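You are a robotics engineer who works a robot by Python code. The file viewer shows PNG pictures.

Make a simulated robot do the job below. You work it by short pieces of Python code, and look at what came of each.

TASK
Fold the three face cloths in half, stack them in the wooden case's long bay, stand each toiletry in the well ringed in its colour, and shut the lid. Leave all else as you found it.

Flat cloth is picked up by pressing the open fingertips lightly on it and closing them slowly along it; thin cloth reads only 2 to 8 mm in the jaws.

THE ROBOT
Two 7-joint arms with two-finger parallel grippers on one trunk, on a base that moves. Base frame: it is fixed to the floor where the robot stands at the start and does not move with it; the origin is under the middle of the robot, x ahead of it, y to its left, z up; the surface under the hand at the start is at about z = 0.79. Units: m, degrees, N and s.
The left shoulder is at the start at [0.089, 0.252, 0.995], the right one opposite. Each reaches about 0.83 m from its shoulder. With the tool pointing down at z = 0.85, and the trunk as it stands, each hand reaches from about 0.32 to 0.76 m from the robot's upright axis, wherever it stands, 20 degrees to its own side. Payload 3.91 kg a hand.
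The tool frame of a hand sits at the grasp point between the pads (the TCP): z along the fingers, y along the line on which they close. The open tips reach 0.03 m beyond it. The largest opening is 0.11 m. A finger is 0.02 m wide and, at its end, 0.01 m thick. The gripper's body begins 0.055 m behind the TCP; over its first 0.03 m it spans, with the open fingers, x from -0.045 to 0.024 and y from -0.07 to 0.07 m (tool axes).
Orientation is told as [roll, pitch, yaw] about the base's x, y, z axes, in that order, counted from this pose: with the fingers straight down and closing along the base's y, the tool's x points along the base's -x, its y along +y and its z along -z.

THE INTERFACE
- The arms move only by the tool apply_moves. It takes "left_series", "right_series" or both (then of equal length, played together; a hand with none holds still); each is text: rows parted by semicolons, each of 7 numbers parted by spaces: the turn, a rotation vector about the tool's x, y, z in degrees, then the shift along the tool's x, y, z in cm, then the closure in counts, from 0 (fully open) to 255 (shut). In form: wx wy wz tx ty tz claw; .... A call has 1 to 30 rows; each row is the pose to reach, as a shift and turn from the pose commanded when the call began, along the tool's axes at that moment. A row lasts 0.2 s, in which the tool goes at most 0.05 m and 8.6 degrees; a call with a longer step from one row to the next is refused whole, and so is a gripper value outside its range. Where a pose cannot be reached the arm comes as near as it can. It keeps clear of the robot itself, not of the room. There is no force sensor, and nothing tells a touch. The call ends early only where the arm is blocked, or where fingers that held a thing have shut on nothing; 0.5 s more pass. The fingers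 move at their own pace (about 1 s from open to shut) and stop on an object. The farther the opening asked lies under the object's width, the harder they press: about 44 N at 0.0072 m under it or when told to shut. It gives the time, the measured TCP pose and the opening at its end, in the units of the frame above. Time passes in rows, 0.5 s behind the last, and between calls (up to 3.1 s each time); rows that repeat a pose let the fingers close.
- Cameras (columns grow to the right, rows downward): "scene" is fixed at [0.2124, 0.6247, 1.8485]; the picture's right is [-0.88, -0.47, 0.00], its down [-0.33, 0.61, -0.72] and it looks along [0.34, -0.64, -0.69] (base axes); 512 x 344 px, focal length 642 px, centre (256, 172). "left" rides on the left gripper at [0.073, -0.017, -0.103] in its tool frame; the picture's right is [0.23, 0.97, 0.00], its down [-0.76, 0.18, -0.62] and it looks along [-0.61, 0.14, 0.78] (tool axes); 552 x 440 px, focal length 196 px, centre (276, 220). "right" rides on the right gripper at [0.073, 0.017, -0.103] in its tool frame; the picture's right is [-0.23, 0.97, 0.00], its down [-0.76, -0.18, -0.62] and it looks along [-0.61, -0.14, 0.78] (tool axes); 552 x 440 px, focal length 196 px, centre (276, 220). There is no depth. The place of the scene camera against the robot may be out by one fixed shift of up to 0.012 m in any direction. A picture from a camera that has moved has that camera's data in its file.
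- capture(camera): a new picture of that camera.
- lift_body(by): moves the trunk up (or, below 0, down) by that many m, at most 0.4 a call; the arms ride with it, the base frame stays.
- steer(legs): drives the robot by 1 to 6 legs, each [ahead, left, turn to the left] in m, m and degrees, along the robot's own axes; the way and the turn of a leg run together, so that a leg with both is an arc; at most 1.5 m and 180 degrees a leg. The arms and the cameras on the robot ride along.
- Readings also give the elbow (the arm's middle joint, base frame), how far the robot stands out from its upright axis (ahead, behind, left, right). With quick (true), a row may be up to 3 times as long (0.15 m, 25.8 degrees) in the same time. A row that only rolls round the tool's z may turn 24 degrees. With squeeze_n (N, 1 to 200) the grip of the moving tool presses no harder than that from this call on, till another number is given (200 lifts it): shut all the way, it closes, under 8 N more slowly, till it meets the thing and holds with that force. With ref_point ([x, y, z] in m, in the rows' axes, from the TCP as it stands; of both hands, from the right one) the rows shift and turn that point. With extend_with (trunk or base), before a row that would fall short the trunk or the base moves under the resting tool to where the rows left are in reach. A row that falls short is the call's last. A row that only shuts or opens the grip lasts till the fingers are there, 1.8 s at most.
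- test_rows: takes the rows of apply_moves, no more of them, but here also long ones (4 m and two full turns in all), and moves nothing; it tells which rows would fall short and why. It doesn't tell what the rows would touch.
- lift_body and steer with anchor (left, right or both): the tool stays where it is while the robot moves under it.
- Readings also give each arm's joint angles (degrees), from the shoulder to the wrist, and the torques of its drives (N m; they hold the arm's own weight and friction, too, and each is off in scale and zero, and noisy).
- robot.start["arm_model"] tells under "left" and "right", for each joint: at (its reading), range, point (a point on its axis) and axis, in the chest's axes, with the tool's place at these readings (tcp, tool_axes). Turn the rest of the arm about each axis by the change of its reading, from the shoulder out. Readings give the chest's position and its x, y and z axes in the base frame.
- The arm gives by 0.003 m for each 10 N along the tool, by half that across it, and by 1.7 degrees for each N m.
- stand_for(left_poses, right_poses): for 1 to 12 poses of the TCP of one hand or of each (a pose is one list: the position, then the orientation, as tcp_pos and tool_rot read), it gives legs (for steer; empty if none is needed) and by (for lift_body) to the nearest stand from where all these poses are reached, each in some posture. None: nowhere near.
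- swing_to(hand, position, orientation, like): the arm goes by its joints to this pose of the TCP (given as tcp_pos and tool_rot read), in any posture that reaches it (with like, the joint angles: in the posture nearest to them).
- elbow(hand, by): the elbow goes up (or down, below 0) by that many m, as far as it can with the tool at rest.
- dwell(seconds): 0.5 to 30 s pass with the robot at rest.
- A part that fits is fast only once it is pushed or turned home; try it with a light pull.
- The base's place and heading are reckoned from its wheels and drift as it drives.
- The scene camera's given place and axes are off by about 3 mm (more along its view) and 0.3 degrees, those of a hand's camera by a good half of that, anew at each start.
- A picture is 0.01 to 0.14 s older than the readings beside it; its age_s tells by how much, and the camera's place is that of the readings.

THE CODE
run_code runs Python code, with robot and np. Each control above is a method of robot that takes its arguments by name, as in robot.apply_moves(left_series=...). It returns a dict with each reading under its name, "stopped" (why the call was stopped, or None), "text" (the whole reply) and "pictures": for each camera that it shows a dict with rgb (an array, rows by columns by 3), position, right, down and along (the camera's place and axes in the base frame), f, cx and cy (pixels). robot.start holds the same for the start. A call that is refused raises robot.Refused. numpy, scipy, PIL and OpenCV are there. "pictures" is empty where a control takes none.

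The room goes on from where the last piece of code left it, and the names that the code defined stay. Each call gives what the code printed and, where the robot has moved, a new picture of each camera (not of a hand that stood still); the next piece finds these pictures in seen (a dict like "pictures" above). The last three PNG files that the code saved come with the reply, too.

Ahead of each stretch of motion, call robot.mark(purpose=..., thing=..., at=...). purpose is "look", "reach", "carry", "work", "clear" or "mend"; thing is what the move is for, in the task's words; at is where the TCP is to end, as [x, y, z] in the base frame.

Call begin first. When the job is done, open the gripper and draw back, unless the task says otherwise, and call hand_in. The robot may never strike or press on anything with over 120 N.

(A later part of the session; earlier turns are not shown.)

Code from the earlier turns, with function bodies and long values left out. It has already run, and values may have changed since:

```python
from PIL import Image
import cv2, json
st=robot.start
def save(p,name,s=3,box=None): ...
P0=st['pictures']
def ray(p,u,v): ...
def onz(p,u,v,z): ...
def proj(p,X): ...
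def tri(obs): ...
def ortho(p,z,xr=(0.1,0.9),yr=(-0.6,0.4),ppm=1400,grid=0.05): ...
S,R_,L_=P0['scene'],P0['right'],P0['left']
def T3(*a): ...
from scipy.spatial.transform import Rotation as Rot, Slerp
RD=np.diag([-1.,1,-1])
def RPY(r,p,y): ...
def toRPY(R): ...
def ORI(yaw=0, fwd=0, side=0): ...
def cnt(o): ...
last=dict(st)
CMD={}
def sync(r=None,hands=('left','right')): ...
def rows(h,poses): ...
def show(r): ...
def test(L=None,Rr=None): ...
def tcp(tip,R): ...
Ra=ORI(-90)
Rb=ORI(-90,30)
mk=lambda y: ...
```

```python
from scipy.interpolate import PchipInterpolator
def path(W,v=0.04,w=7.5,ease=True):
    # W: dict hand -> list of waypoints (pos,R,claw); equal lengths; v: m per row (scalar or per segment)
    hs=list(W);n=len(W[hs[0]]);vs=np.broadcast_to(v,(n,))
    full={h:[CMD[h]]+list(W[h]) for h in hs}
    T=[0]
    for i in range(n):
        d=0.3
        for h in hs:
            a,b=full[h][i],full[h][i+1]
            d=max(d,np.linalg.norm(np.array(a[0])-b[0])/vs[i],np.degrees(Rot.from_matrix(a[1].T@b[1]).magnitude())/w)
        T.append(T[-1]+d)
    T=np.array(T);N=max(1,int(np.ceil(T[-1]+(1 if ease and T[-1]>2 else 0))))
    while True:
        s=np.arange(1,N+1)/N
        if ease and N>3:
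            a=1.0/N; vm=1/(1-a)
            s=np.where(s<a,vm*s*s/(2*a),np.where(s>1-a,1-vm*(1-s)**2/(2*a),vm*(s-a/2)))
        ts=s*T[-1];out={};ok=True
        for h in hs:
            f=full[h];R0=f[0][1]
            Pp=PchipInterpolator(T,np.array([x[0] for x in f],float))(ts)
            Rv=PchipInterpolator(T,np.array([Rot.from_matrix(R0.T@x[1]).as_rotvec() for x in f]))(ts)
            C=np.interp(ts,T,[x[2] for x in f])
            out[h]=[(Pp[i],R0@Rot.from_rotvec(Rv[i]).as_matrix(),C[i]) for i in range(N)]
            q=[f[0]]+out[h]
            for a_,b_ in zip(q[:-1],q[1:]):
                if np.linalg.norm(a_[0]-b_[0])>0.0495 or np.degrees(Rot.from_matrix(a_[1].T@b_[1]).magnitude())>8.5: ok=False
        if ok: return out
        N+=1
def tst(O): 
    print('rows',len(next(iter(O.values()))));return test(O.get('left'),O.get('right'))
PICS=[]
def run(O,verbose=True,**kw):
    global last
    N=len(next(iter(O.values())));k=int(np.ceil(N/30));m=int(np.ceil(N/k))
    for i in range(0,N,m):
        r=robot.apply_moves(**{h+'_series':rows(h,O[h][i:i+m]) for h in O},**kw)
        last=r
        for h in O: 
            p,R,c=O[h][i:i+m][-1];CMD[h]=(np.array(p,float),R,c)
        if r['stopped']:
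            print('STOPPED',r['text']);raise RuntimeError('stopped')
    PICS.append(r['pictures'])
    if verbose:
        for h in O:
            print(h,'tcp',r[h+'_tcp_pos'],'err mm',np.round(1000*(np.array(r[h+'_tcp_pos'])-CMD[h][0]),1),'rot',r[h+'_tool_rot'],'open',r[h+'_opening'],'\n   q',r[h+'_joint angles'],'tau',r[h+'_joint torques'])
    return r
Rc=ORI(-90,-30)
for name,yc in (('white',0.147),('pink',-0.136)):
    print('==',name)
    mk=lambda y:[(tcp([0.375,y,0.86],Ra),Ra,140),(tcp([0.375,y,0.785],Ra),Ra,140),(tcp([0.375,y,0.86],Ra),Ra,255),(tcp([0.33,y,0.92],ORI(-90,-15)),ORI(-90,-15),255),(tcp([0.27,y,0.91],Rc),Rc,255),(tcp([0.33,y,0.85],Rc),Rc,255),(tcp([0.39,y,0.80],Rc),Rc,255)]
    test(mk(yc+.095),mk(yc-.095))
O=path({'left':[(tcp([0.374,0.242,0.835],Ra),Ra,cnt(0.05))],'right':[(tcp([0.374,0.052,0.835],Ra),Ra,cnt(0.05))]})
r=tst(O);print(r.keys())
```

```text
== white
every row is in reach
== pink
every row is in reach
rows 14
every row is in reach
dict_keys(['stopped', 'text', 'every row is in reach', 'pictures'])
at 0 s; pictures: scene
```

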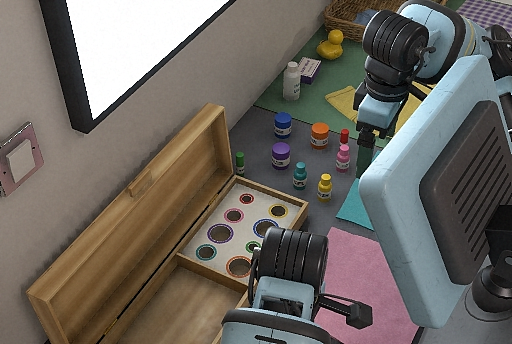

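```python
robot.mark(purpose="reach",thing="white face cloth",at=[0.374,0.147,0.815])
r=run(O)
print(r['text'])
A1=r['pictures'];print(A1.keys())
Image.fromarray(ortho(A1['left'],0.786,(0.18,0.62),(-0.1,0.4),2000)).save('l.png');Image.fromarray(ortho(A1['right'],0.786,(0.18,0.62),(-0.1,0.4),2000)).save('r.png')
```

```text
left tcp [0.3744, 0.242, 0.8647] err mm [ 0.4  0.  -0.3] rot [-0.2, 0.1, -90.3] open 0.0488 
   q [129.9, 61.4, -81.4, 136.7, 100.3, -97.0, -14.2] tau [10.63, -0.69, 6.7, -0.85, -0.02, -0.08, -0.06]
right tcp [0.3742, 0.0517, 0.8648] err mm [ 0.2 -0.3 -0.2] rot [-0.1, -0.3, -89.9] open 0.0494 
   q [149.0, 4.3, -100.0, 108.8, -70.1, 75.8, 9.7] tau [16.25, 2.93, 6.75, -2.16, 0.08, -0.07, -0.08]
clock: 3.5
left_tcp_pos: [0.3744, 0.242, 0.8647]
left_tool_rot: [-0.2, 0.1, -90.3]
left_opening: 0.0488
left_joint angles: [129.9, 61.4, -81.4, 136.7, 100.3, -97.0, -14.2]
left_joint torques: [10.63, -0.69, 6.7, -0.85, -0.02, -0.08, -0.06]
left_elbow: [0.2731, 0.5298, 1.0131]
right_tcp_pos: [0.3742, 0.0517, 0.8648]
right_tool_rot: [-0.1, -0.3, -89.9]
right_opening: 0.0494
right_joint angles: [149.0, 4.3, -100.0, 108.8, -70.1, 75.8, 9.7]
right_joint torques: [16.25, 2.93, 6.75, -2.16, 0.08, -0.07, -0.08]
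right_elbow: [0.398, -0.2482, 1.1219]
left joints allow a turn about the tool's z of: [160.0, -180.0]
right joints allow a turn about the tool's z of: [170.0, -180.0]
trunk travel left (down, up): [-0.254, 0.26]
robot x, y, heading: [0.0005, -0.0013, -0.2]
stands out: [0.47, 0.32, 0.6, 0.32]
chest position: [0.0723, 0.0001, 1.0076]
chest axes: [[0.8094, -0.0001, -0.5872], [0.0, 1.0, -0.0001], [0.5872, 0.0001, 0.8094]]
dict_keys([])
Traceback (most recent call last):
  File "code5", line 6, in <module>
    Image.fromarray(ortho(A1['left'],0.786,(0.18,0.62),(-0.1,0.4),2000)).save('l.png');Image.fromarray(ortho(A1['right'],0.786,(0.18,0.62),(-0.1,0.4),2000)).save('r.png')
                          ~~^^^^^^^^
KeyError: 'left'
at 4 s; pictures: scene, right, left
```

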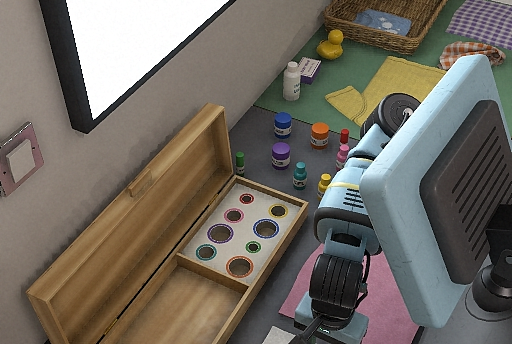

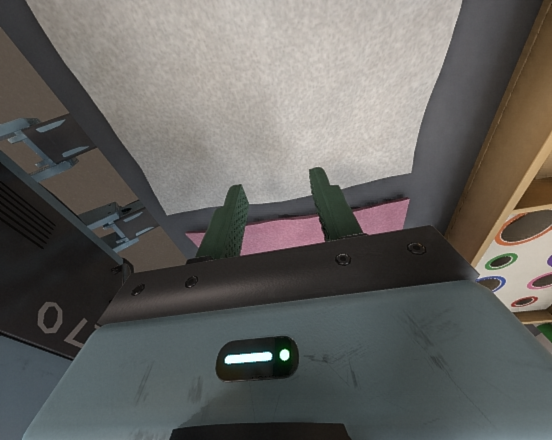

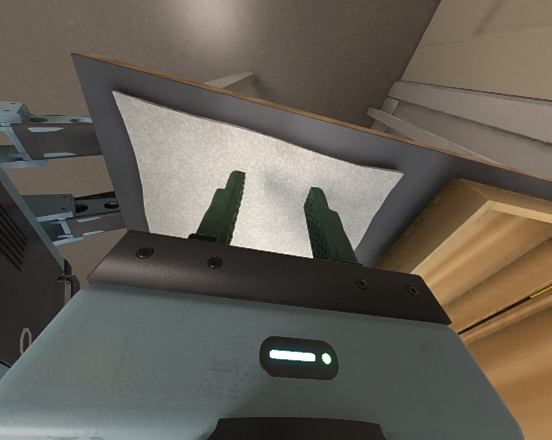

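```python
A1=dict(seen)
save(A1['left'],'l.png',4,(60,40,460,260));save(A1['right'],'r.png',4,(120,100,460,260))
a=ortho(A1['left'],0.786,(0.18,0.62),(-0.05,0.35),1800);b=ortho(A1['right'],0.786,(0.18,0.62),(-0.05,0.35),1800)
Image.fromarray(np.hstack([a,b])).save('s.png')
```

```text
at 4 s; pictures: l.png, r.png, s.png
```

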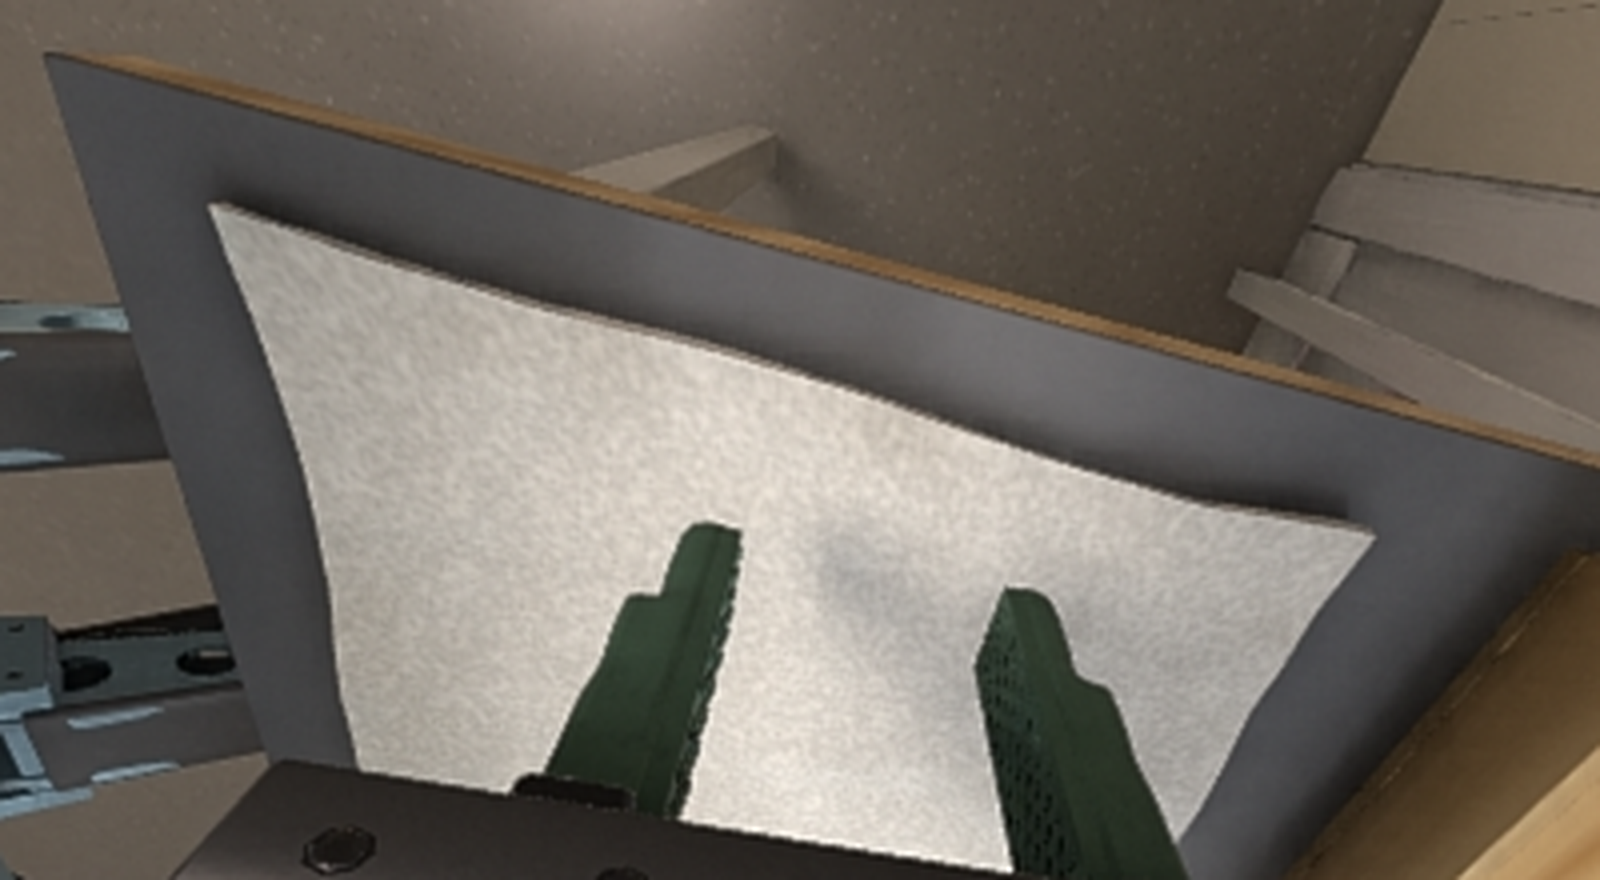

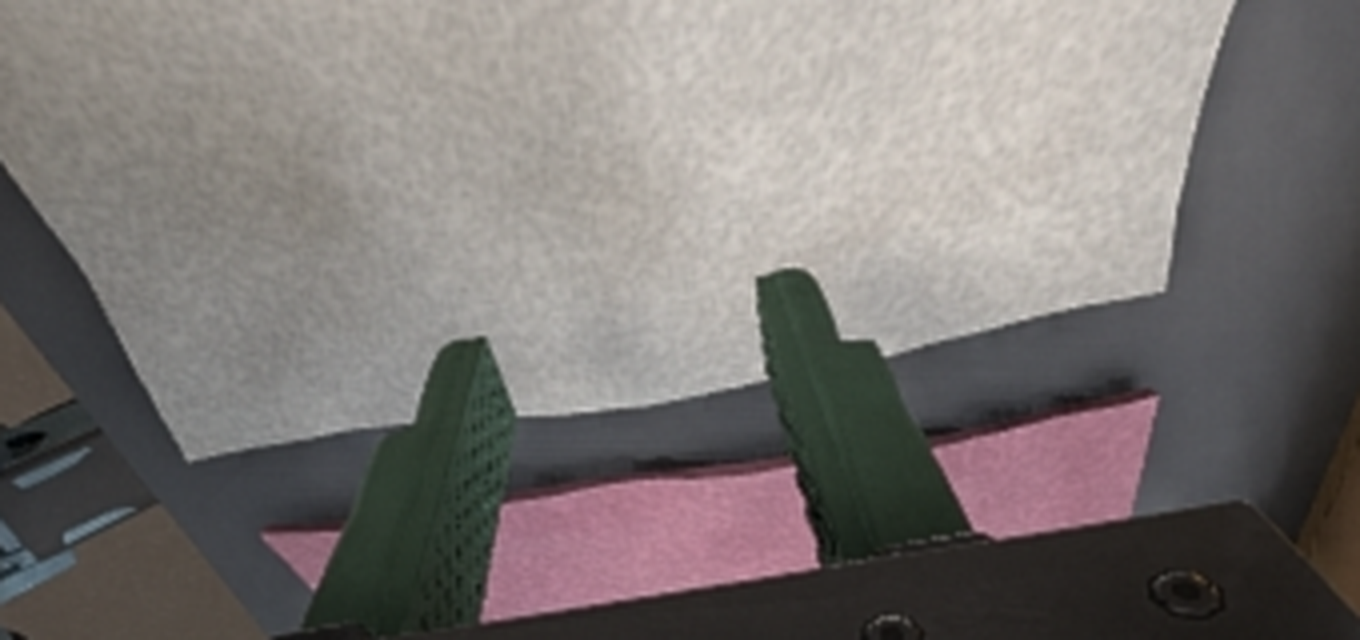

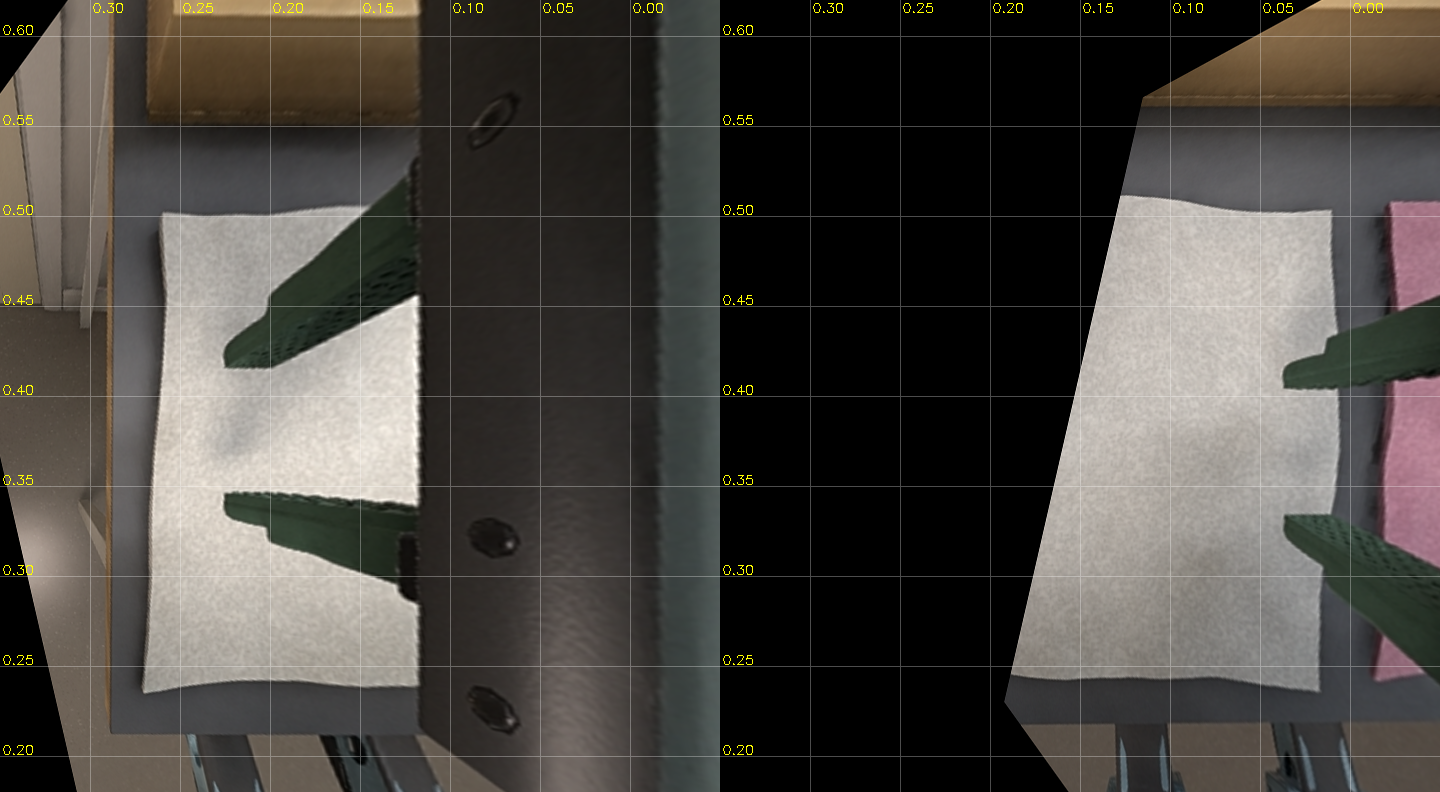

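```python
l1,r1=A1['left'],A1['right']
def Lp(u,v): return (l1,60+u/4,40+v/4)
def Rp(u,v): return (r1,120+u/4,100+v/4)
print('near-left',tri([Lp(209,208),(L_,150+1174/6,176/6)]))
print('far-left',tri([Lp(1375,538),(L_,150+853/6,1108/6)]))
print('table corner',tri([Lp(45,54),(L_,150+1280/6,37/6)]))
print('far-right',tri([Rp(1165,291),(R_,1090/3,402/3)]),tri([Rp(1165,291),(L_,150+139/6,941/6)]))
print('pink far-left',tri([Rp(1158,398),(R_,1047/3,417/3)]),tri([Rp(1158,398),(L_,471/3,465/3)]))
for z in (0.792,0.794):
    print(z,onz(*Lp(209,208),z),onz(*Lp(1375,538),z),onz(*Rp(189,461),z),onz(*Rp(1165,291),z),onz(*Rp(262,534),z),onz(*Rp(1158,398),z))
# finger tip check
for h,p,pts in (('left',l1,[Lp(741,530),Lp(1005,589)]),('right',r1,[Rp(485,337),Rp(757,277)])):
    print(h,[onz(*q,0.835) for q in pts])
```

```text
near-left (array([0.2476, 0.2752, 0.8058]), [0.0007, 0.0007])
far-left (array([0.4891, 0.267 , 0.8076]), [0.0034, 0.0034])
table corner (array([0.22  , 0.2906, 0.7959]), [0.0009, 0.0009])
far-right (array([0.4958, 0.0176, 0.7969]), [0.0008, 0.0008]) (array([0.4731, 0.0406, 0.8341]), [0.0005, 0.0005])
pink far-left (array([ 0.4997, -0.0137,  0.7971]), [0.001, 0.001]) (array([0.4811, 0.0089, 0.8254]), [0.0014, 0.0014])
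0.792 [0.239  0.2714 0.792 ] [0.4974 0.2613 0.792 ] [0.2417 0.0211 0.792 ] [0.4998 0.0144 0.792 ] [ 0.2475 -0.009   0.792 ] [ 0.5041 -0.0179  0.792 ]
0.794 [0.2404 0.2719 0.794 ] [0.4958 0.2619 0.794 ] [0.2434 0.0223 0.794 ] [0.4985 0.0157 0.794 ] [ 0.2491 -0.0075  0.794 ] [ 0.5028 -0.0163  0.794 ]
left [array([0.3491, 0.2496, 0.835 ]), array([0.4004, 0.2489, 0.835 ])]
right [array([0.3494, 0.0603, 0.835 ]), array([0.401 , 0.0608, 0.835 ])]
at 4 s; pictures: none, as the robot has not moved
```

```python
AM=st['arm_model']
def fk(h,r):
    m=AM[h];q=np.radians(np.array(r[h+'_joint angles'])-m['at'])
    R=np.eye(3);t=np.zeros(3);pts=[];axs=[]
    for i in range(7):
        a=np.array(m['axis'][i]);p=np.array(m['point'][i])
        pts.append(R@p+t);axs.append(R@a)
        Ri=Rot.from_rotvec(a/np.linalg.norm(a)*q[i]).as_matrix()
        t=R@(p-Ri@p)+t;R=R@Ri
    e=R@np.array(m['tcp'])+t
    C=np.array(r['chest axes']).T;c=np.array(r['chest position'])
    J=np.array([C@np.cross(a,e-p) for a,p in zip(axs,pts)]).T
    return C@e+c,J,[C@p+c for p in pts]
def dF(h,r0,r1):
    _,J,_=fk(h,r1);dt=np.array(r1[h+'_joint torques'])-r0[h+'_joint torques']
    return -np.linalg.lstsq(J.T,dt,rcond=None)[0]
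print(fk('left',last)[0],fk('right',last)[0])
def both(xl,yl,xr,yr,z,R,c,zr=None): return (tcp([xl,yl,z],R),R,c),(tcp([xr,yr,z if zr is None else zr],R),R,c)
def W2(lst): return {'left':[a for a,b in lst],'right':[b for a,b in lst]}
r_prev=last
robot.mark(purpose="reach",thing="white face cloth",at=[0.371,0.142,0.822])
O=path(W2([both(0.370,0.237,0.372,0.047,0.803,Ra,cnt(0.05)),both(0.370,0.237,0.372,0.047,0.792,Ra,cnt(0.05))]),v=[0.02,0.005])
r=run(O)
for h in ('left','right'): print(h,dF(h,r_prev,r))
```

```text
[0.3745 0.2421 0.8649] [0.3737 0.052  0.8649]
left tcp [0.3703, 0.2373, 0.8222] err mm [0.3 0.3 0.2] rot [-0.2, 0.0, -90.2] open 0.0488 
   q [126.4, 61.4, -86.0, 138.7, 93.5, -92.8, -12.8] tau [10.04, -1.26, 6.37, 0.04, 0.03, -0.02, -0.1]
right tcp [0.3716, 0.0472, 0.8233] err mm [-0.4  0.2  1.3] rot [0.0, -0.3, -89.8] open 0.0494 
   q [145.9, 4.0, -103.5, 110.9, -75.0, 72.6, 11.9] tau [15.47, 1.84, 5.92, -1.72, 0.01, -0.11, -0.04]
left [1.8476 1.6244 0.8936]
right [ 0.7714 -0.9941  3.3176]
at 5 s; pictures: scene, right, left
```

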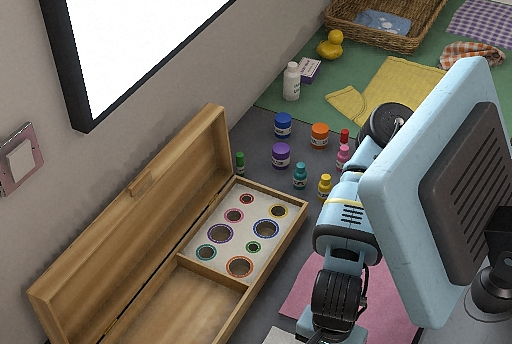

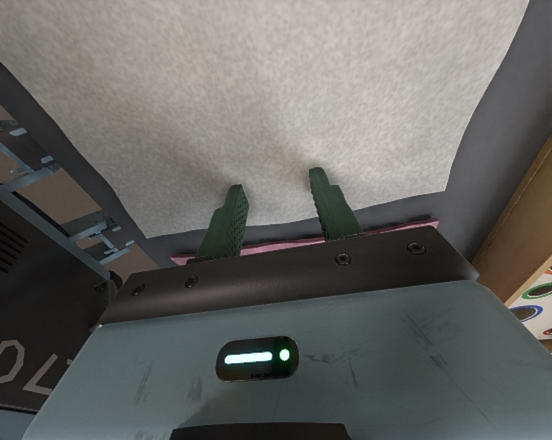

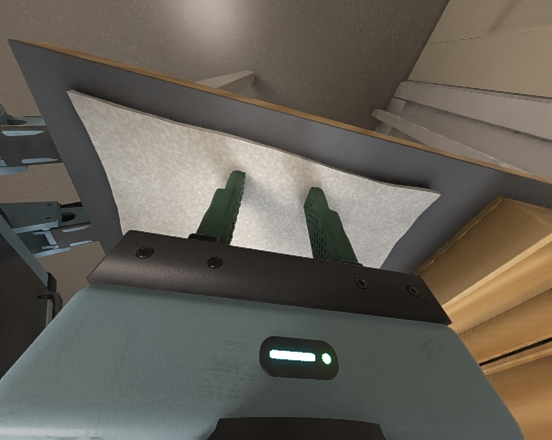

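```python
robot.mark(purpose="work",thing="white face cloth",at=[0.371,0.142,0.821])
ops=[0.05,0.045,0.039,0.033,0.027,0.021,0.015,0.0,0.0]
O=W2([both(0.370,0.237,0.372,0.047,0.790,Ra,cnt(o),zr=0.7917) for o in ops])
r=run(O)
for h in ('left','right'): print(h,dF(h,r_prev,r))
```

```text
left tcp [0.3697, 0.2369, 0.8213] err mm [-0.3 -0.1  1.3] rot [-0.2, 0.0, -90.1] open 0.0051 
   q [126.0, 61.4, -86.1, 138.8, 93.1, -92.6, -12.7] tau [9.78, -0.32, 6.07, 0.21, -0.11, -0.02, -0.13]
right tcp [0.3726, 0.0473, 0.823] err mm [0.6 0.3 1.3] rot [0.3, 0.0, -90.0] open 0.0059 
   q [146.2, 4.0, -104.1, 111.0, -75.2, 71.7, 12.2] tau [14.55, 1.11, 5.18, -0.86, 0.47, -0.03, -0.04]
left [ 2.4221 -0.5609  1.2693]
right [ 2.674  -0.3487  5.6396]
at 12 s; pictures: scene, right, left
```

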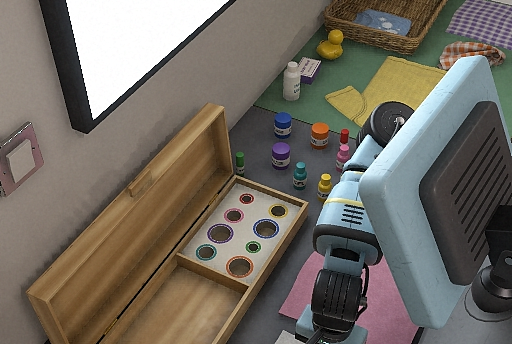

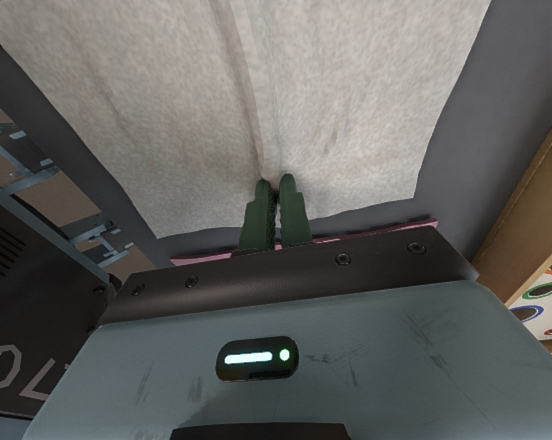

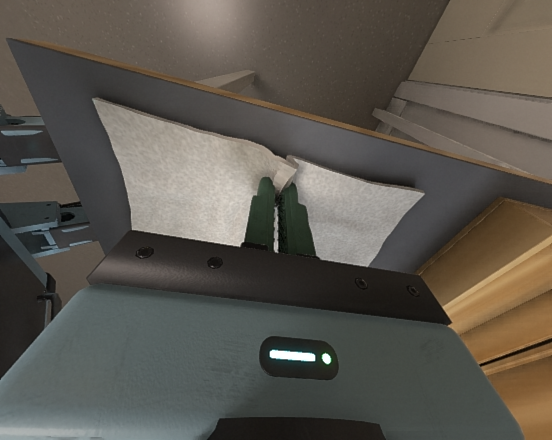

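```python
A2=dict(seen)
save(A2['left'],'l.png',6,(180,110,380,260));save(A2['right'],'r.png',5,(150,0,420,260))
a=ortho(A2['left'],0.794,(0.18,0.62),(-0.05,0.35),1800);b=ortho(A2['right'],0.795,(0.18,0.62),(-0.05,0.35),1800)
Image.fromarray(np.hstack([a,b])).save('s.png')
```

```text
at 12 s; pictures: l.png, r.png, s.png
```

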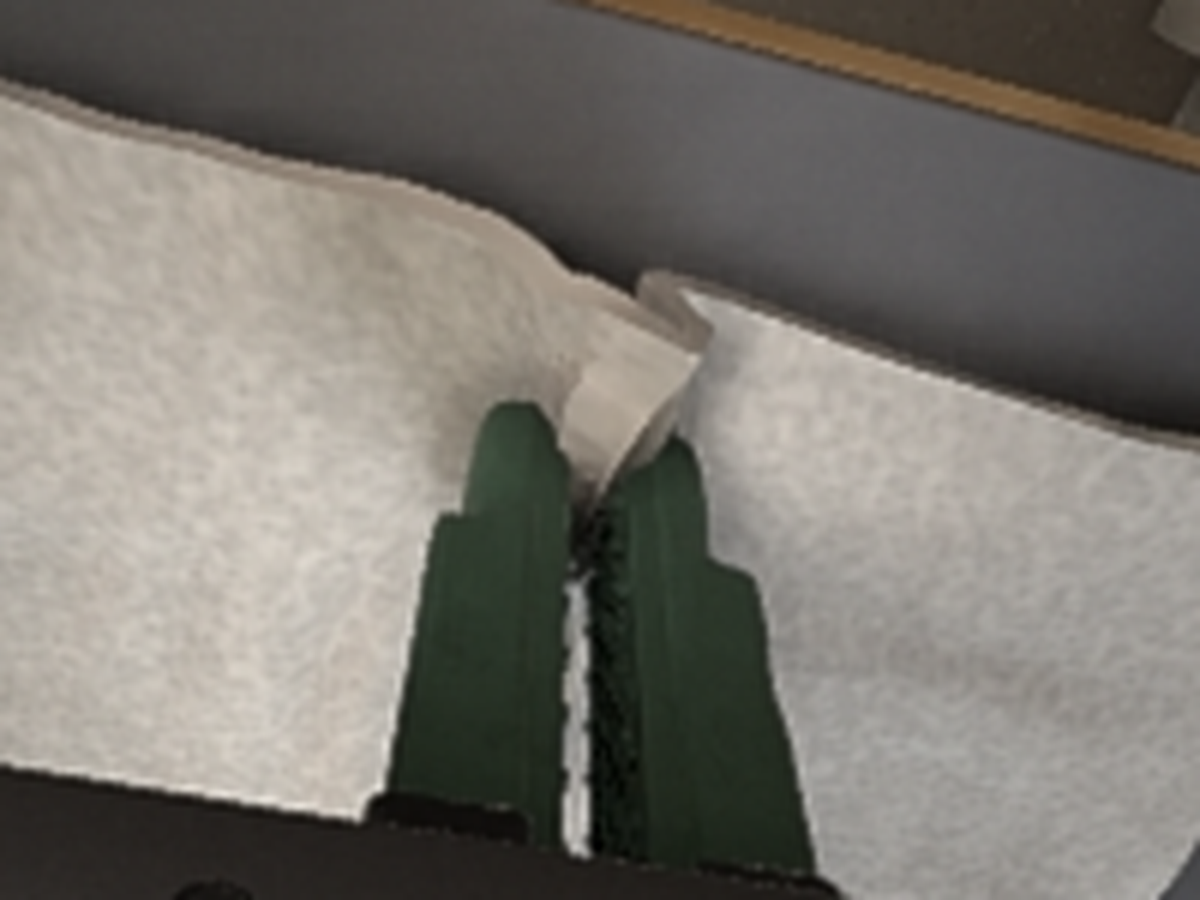

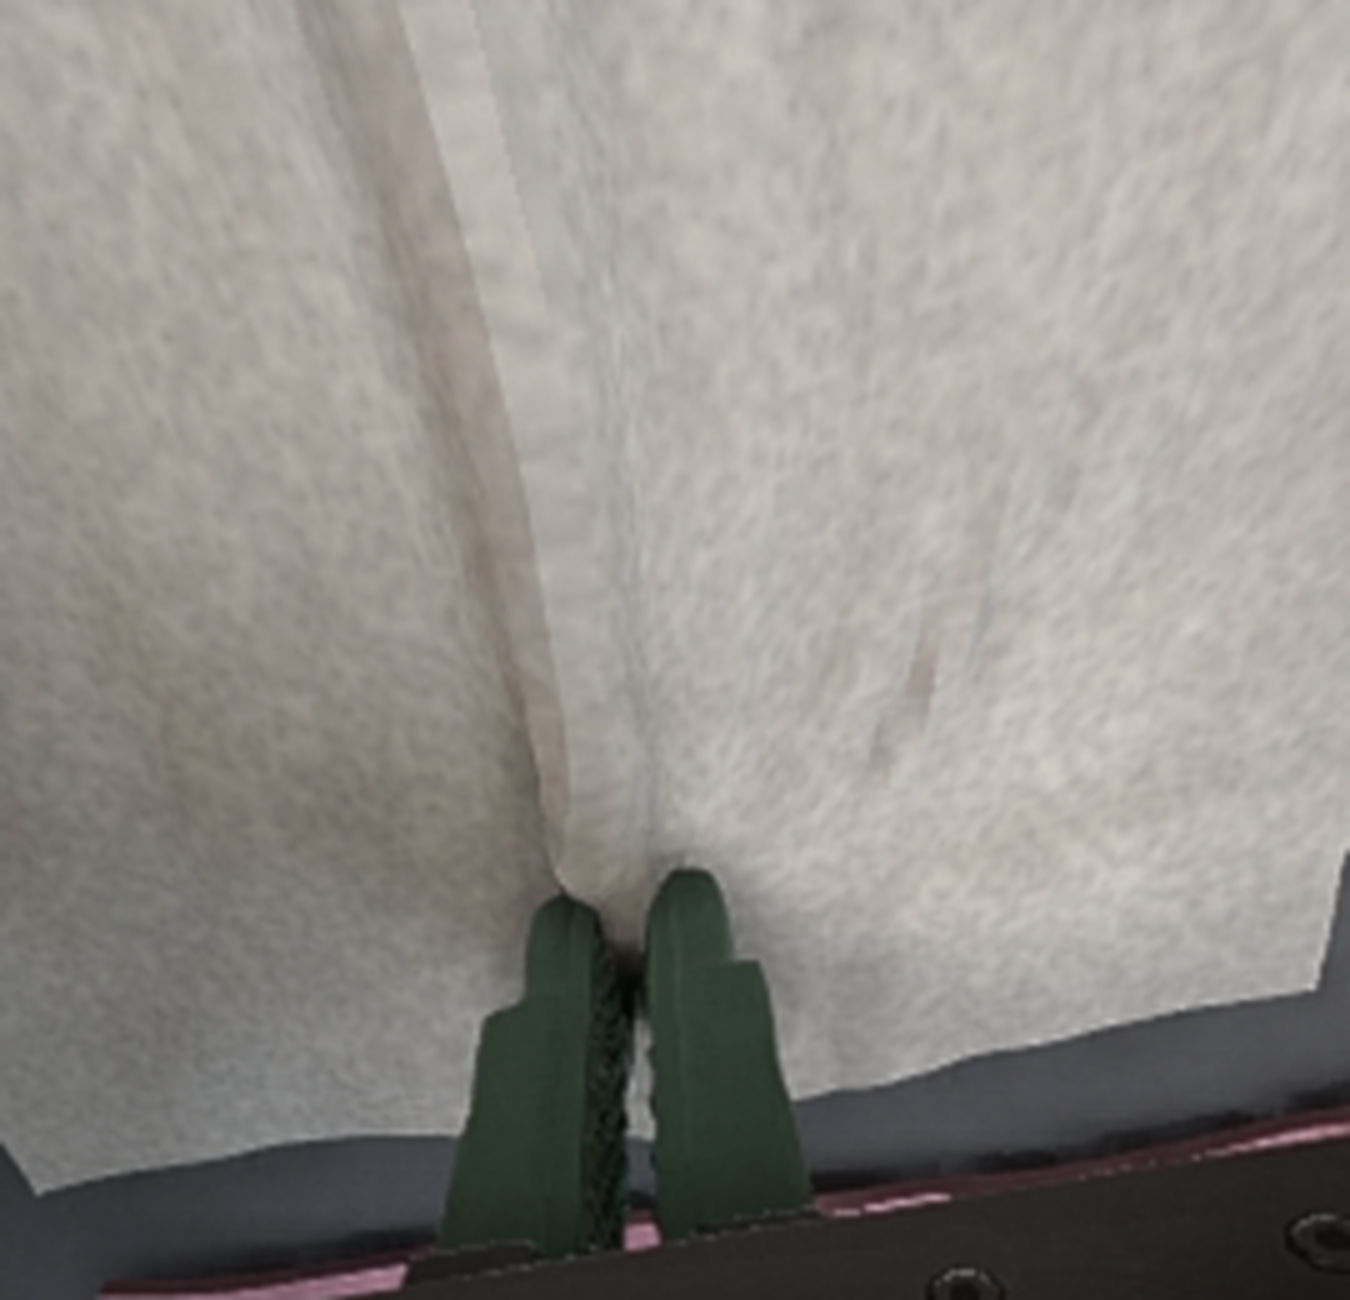

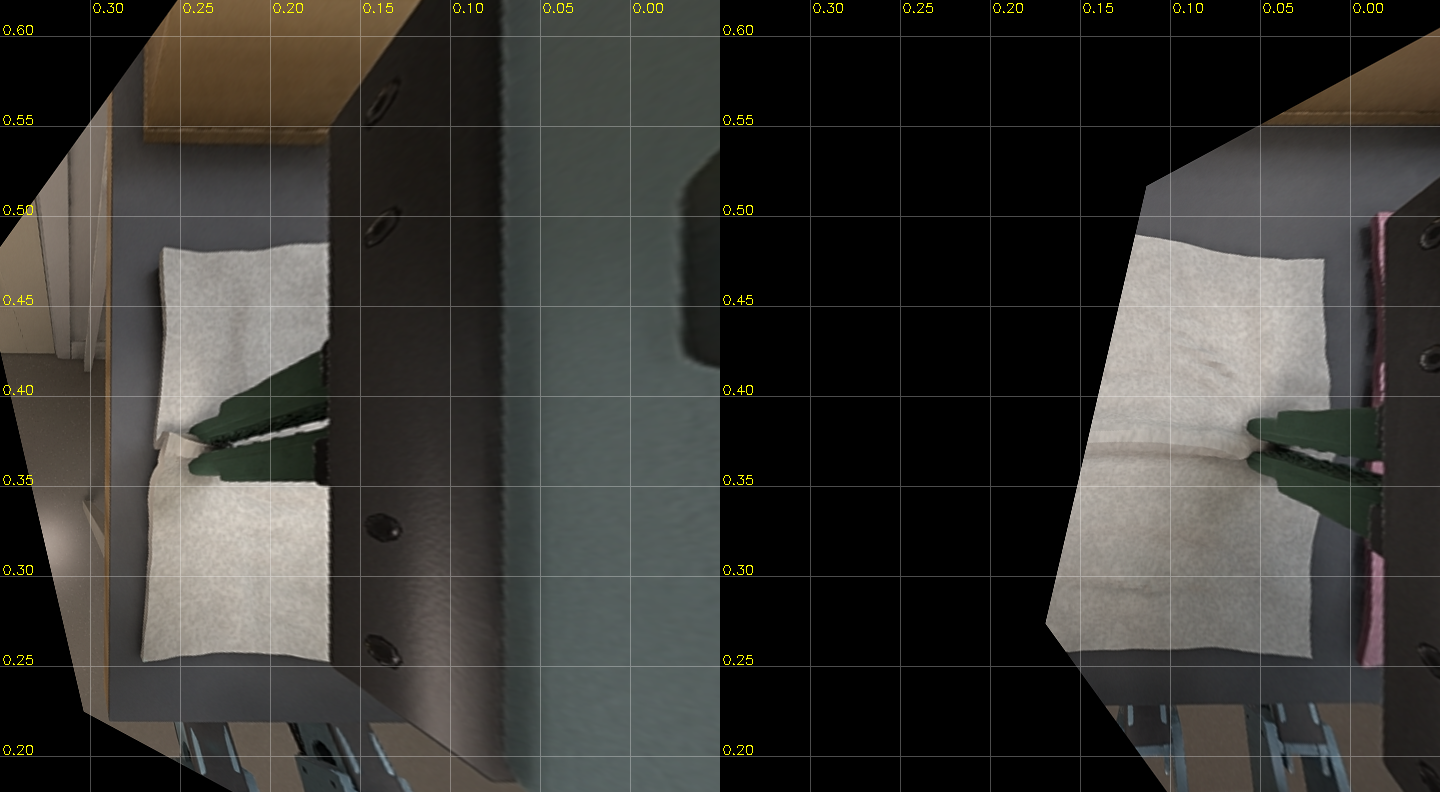

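```python
robot.mark(purpose="work",thing="white face cloth",at=[0.29,0.142,0.95])
def bb(x,yc,z,f,c,half=0.095,dx=0.002,dz=0.0017):
    R=ORI(-90,f);return both(x-dx/2,yc+half,x+dx/2,yc-half,z,R,c,zr=z+dz)
O=path(W2([bb(0.368,0.142,0.84,0,255),bb(0.335,0.142,0.905,-8,255),bb(0.28,0.142,0.922,-20,255)]),v=0.022)
tst(O)
r=run(O)
```

```text
rows 9
every row is in reach
left tcp [0.2895, 0.2373, 0.9506] err mm [0.2 0.3 0.4] rot [-19.8, 0.1, -89.9] open 0.0049 
   q [139.3, 59.5, -74.8, 135.7, 134.6, -105.8, -4.7] tau [9.7, -2.65, 5.8, -2.57, 0.34, -0.16, -0.14]
right tcp [0.2913, 0.047, 0.9519] err mm [0. 0. 0.] rot [-19.9, -0.1, -90.1] open 0.0055 
   q [149.6, 6.4, -87.0, 108.4, -46.4, 83.8, 10.8] tau [15.46, 2.09, 6.8, -2.7, 0.5, -0.12, -0.03]
at 15 s; pictures: scene, right, left
```

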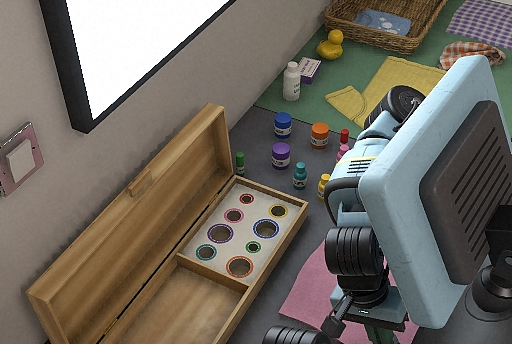

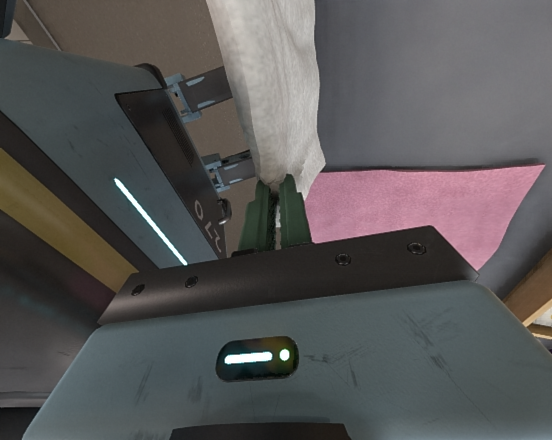

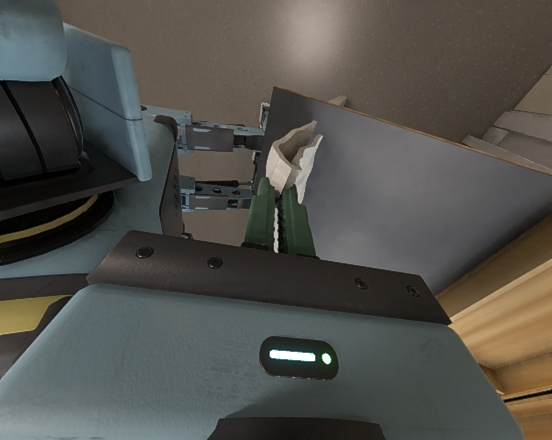

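```python
A3=dict(seen)
save(A3['left'],'l.png',9,(230,90,360,220));save(A3['right'],'r.png',5,(170,0,380,230))
def orthoY(p,y,xr,zr,ppm=4000,grid=0.02):
    xs=np.arange(xr[0],xr[1],1/ppm);zs=np.arange(zr[1],zr[0],-1/ppm)
    X,Z=np.meshgrid(xs,zs);Q=np.stack([X,np.full_like(X,y),Z],-1)
    uv=proj(p,Q).astype(np.float32)-0.5
    im=cv2.remap(np.ascontiguousarray(p['rgb']),uv[...,0],uv[...,1],cv2.INTER_CUBIC);ov=im.copy()
    for x in np.arange(np.ceil(xr[0]/grid)*grid,xr[1],grid):
        c=int(round((x-xr[0])*ppm));cv2.line(ov,(c,0),(c,im.shape[0]),(255,255,255),1);cv2.putText(im,'%.2f'%x,(c+2,12),0,0.45,(255,255,0),1)
    for z in np.arange(np.ceil(zr[0]/grid)*grid,zr[1],grid):
        c=int(round((zr[1]-z)*ppm));cv2.line(ov,(0,c),(im.shape[1],c),(255,255,255),1);cv2.putText(im,'%.2f'%z,(2,c-2),0,0.45,(255,255,0),1)
    return cv2.addWeighted(im,0.7,ov,0.3,0)
Image.fromarray(orthoY(A3['left'],0.265,(0.2,0.4),(0.76,0.96))).save('s.png')
```

```text
at 15 s; pictures: l.png, r.png, s.png
```

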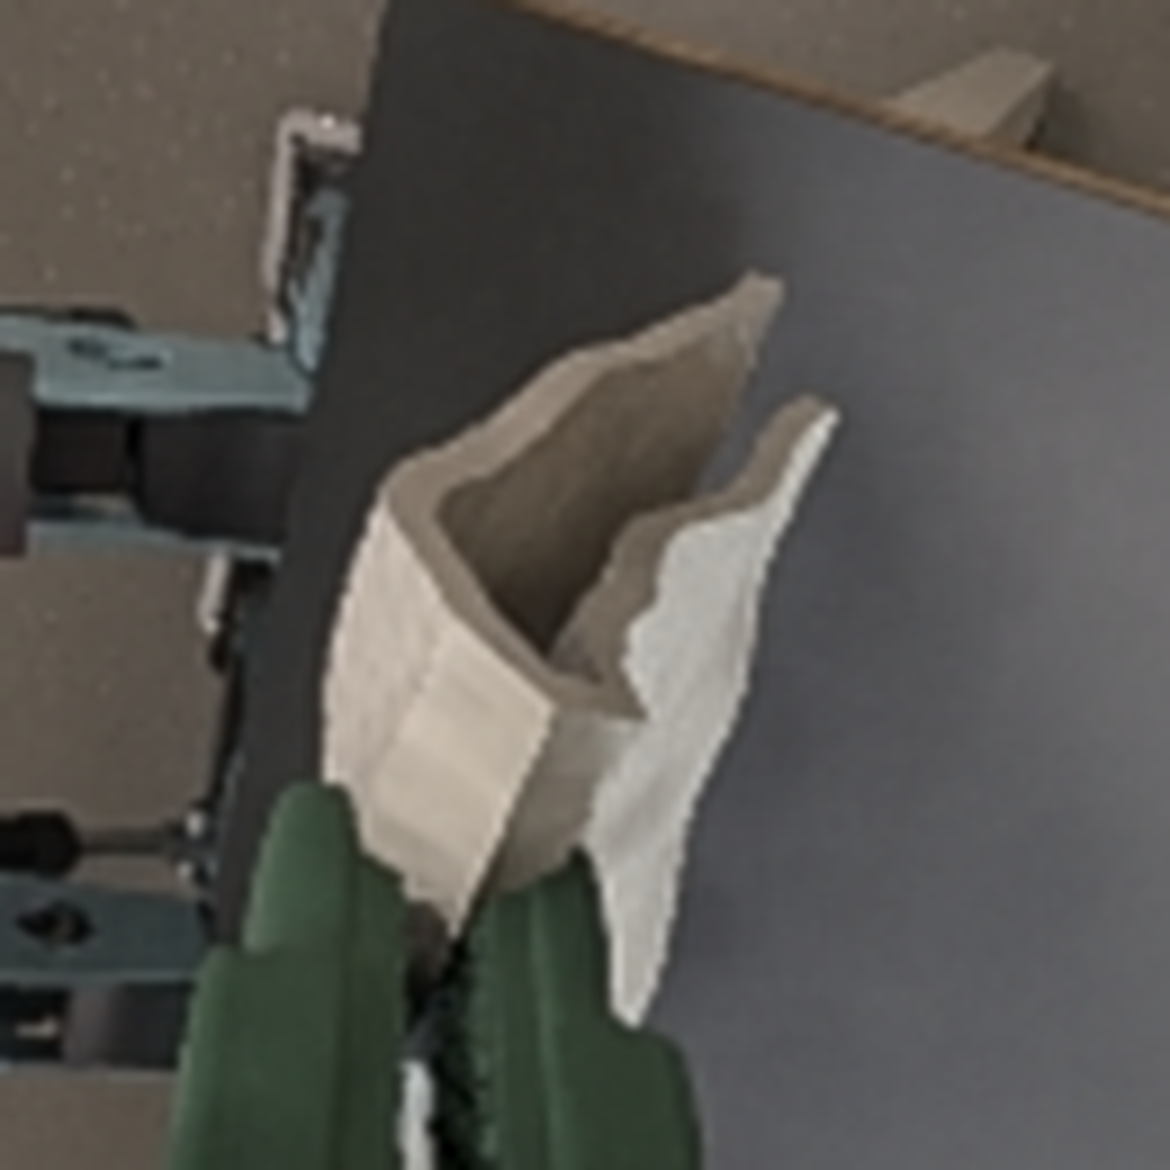

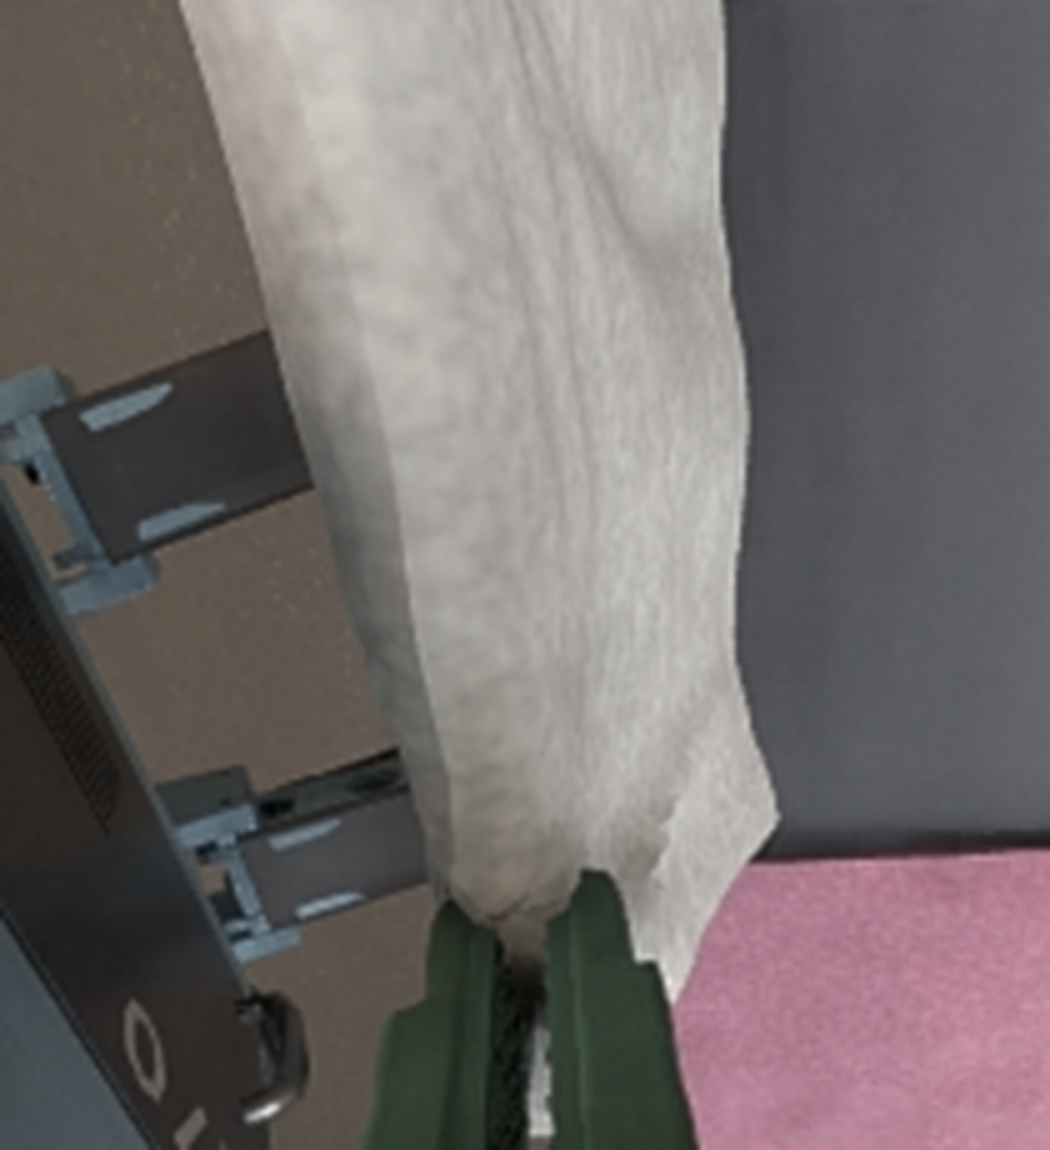

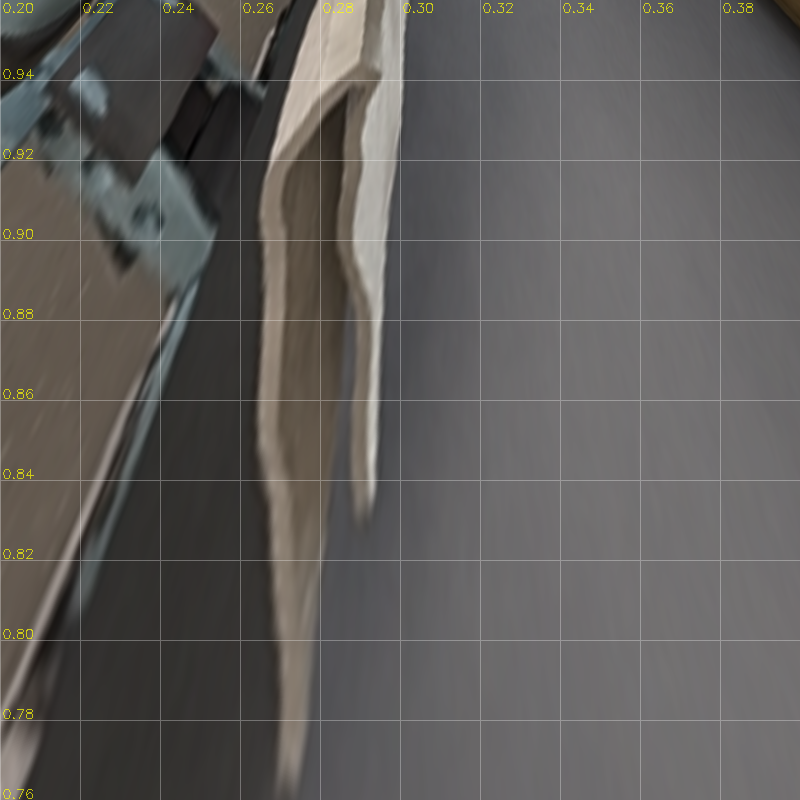

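```python
robot.mark(purpose="work",thing="white face cloth",at=[0.42,0.142,0.83])
O=path(W2([bb(0.286,0.142,0.905,-22,255),bb(0.308,0.142,0.891,-25,255),bb(0.347,0.142,0.855,-30,255),bb(0.385,0.142,0.818,-34,255),bb(0.402,0.142,0.805,-35,255)]),v=0.014)
tst(O)
r=run(O)
```

```text
rows 14
every row is in reach
left tcp [0.4181, 0.2373, 0.8298] err mm [-0.1  0.3  0.2] rot [-35.0, -0.1, -90.1] open 0.0049 
   q [126.5, 47.8, -92.1, 104.8, 120.0, -106.6, -29.2] tau [15.19, -0.44, 8.25, 0.69, 0.35, -0.24, -0.04]
right tcp [0.42, 0.0466, 0.8313] err mm [-0.2 -0.4  0. ] rot [-34.8, -0.2, -89.9] open 0.0053 
   q [130.8, 3.2, -97.7, 79.1, -50.4, 93.3, -15.7] tau [20.34, 0.04, 6.88, -1.08, 0.5, 0.03, -0.06]
at 18 s; pictures: scene, right, left
```

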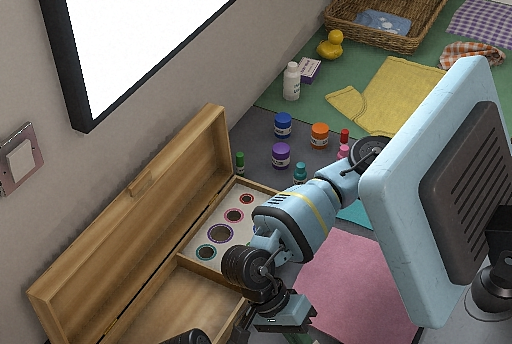

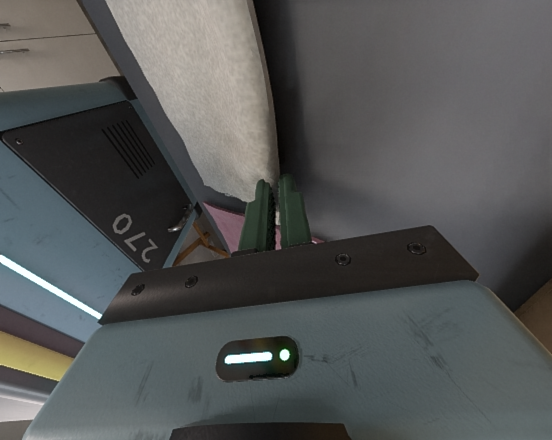

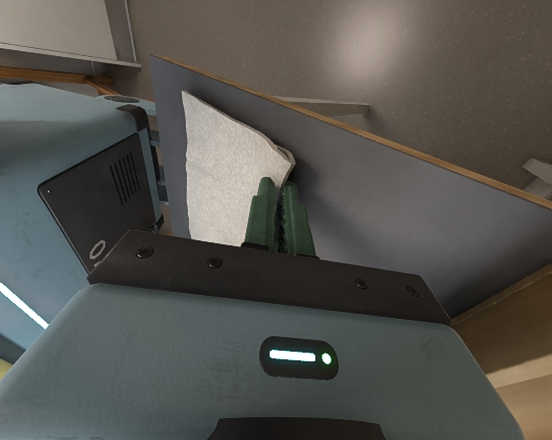

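```python
robot.mark(purpose="clear",thing="white face cloth",at=[0.44,0.142,0.885])
O=W2([bb(0.402,0.142,0.808,-35,cnt(0.022))])
O2=W2([bb(0.408,0.142,0.812,-35,cnt(0.024)),bb(0.420,0.142,0.822,-33,cnt(0.028)),bb(0.432,0.142,0.838,-27,cnt(0.036)),bb(0.434,0.138,0.855,-20,cnt(0.045))])
O={h:O[h]+O2[h] for h in O}
r=run(O)
```

```text
left tcp [0.4437, 0.2333, 0.8831] err mm [ 0.4  0.3 -0.1] rot [-19.9, 0.2, -90.1] open 0.045 
   q [134.8, 48.6, -89.8, 108.1, 115.3, -104.5, -27.3] tau [14.96, -1.79, 8.33, -0.72, 0.37, -0.31, -0.13]
right tcp [0.4459, 0.0428, 0.8843] err mm [ 0.6 -0.2 -0.6] rot [-20.1, 0.1, -89.9] open 0.0446 
   q [139.5, 4.9, -95.8, 83.1, -56.4, 91.7, -13.1] tau [20.03, 1.47, 7.32, -1.2, 0.4, -0.1, -0.03]
at 20 s; pictures: scene, right, left
```

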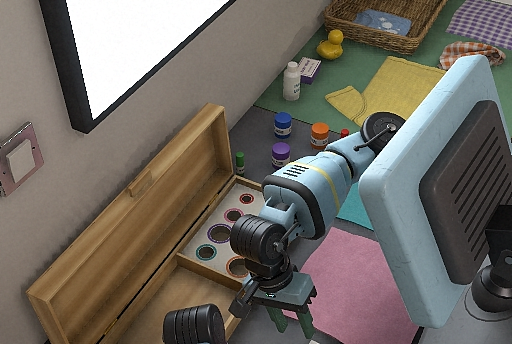

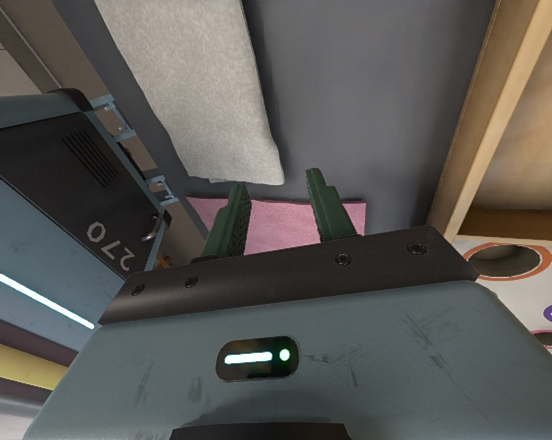

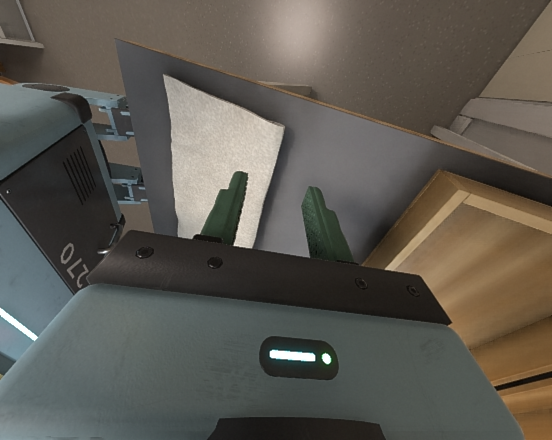

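```python
A4=dict(seen)
save(A4['left'],'l.png',7,(140,50,320,250));save(A4['right'],'r.png',5,(80,0,330,230))
a=ortho(A4['left'],0.799,(0.22,0.48),(-0.03,0.31),2400,0.02);b=ortho(A4['right'],0.800,(0.22,0.48),(-0.03,0.31),2400,0.02)
Image.fromarray(np.hstack([a,b])).save('s.png')
```

```text
at 20 s; pictures: l.png, r.png, s.png
```

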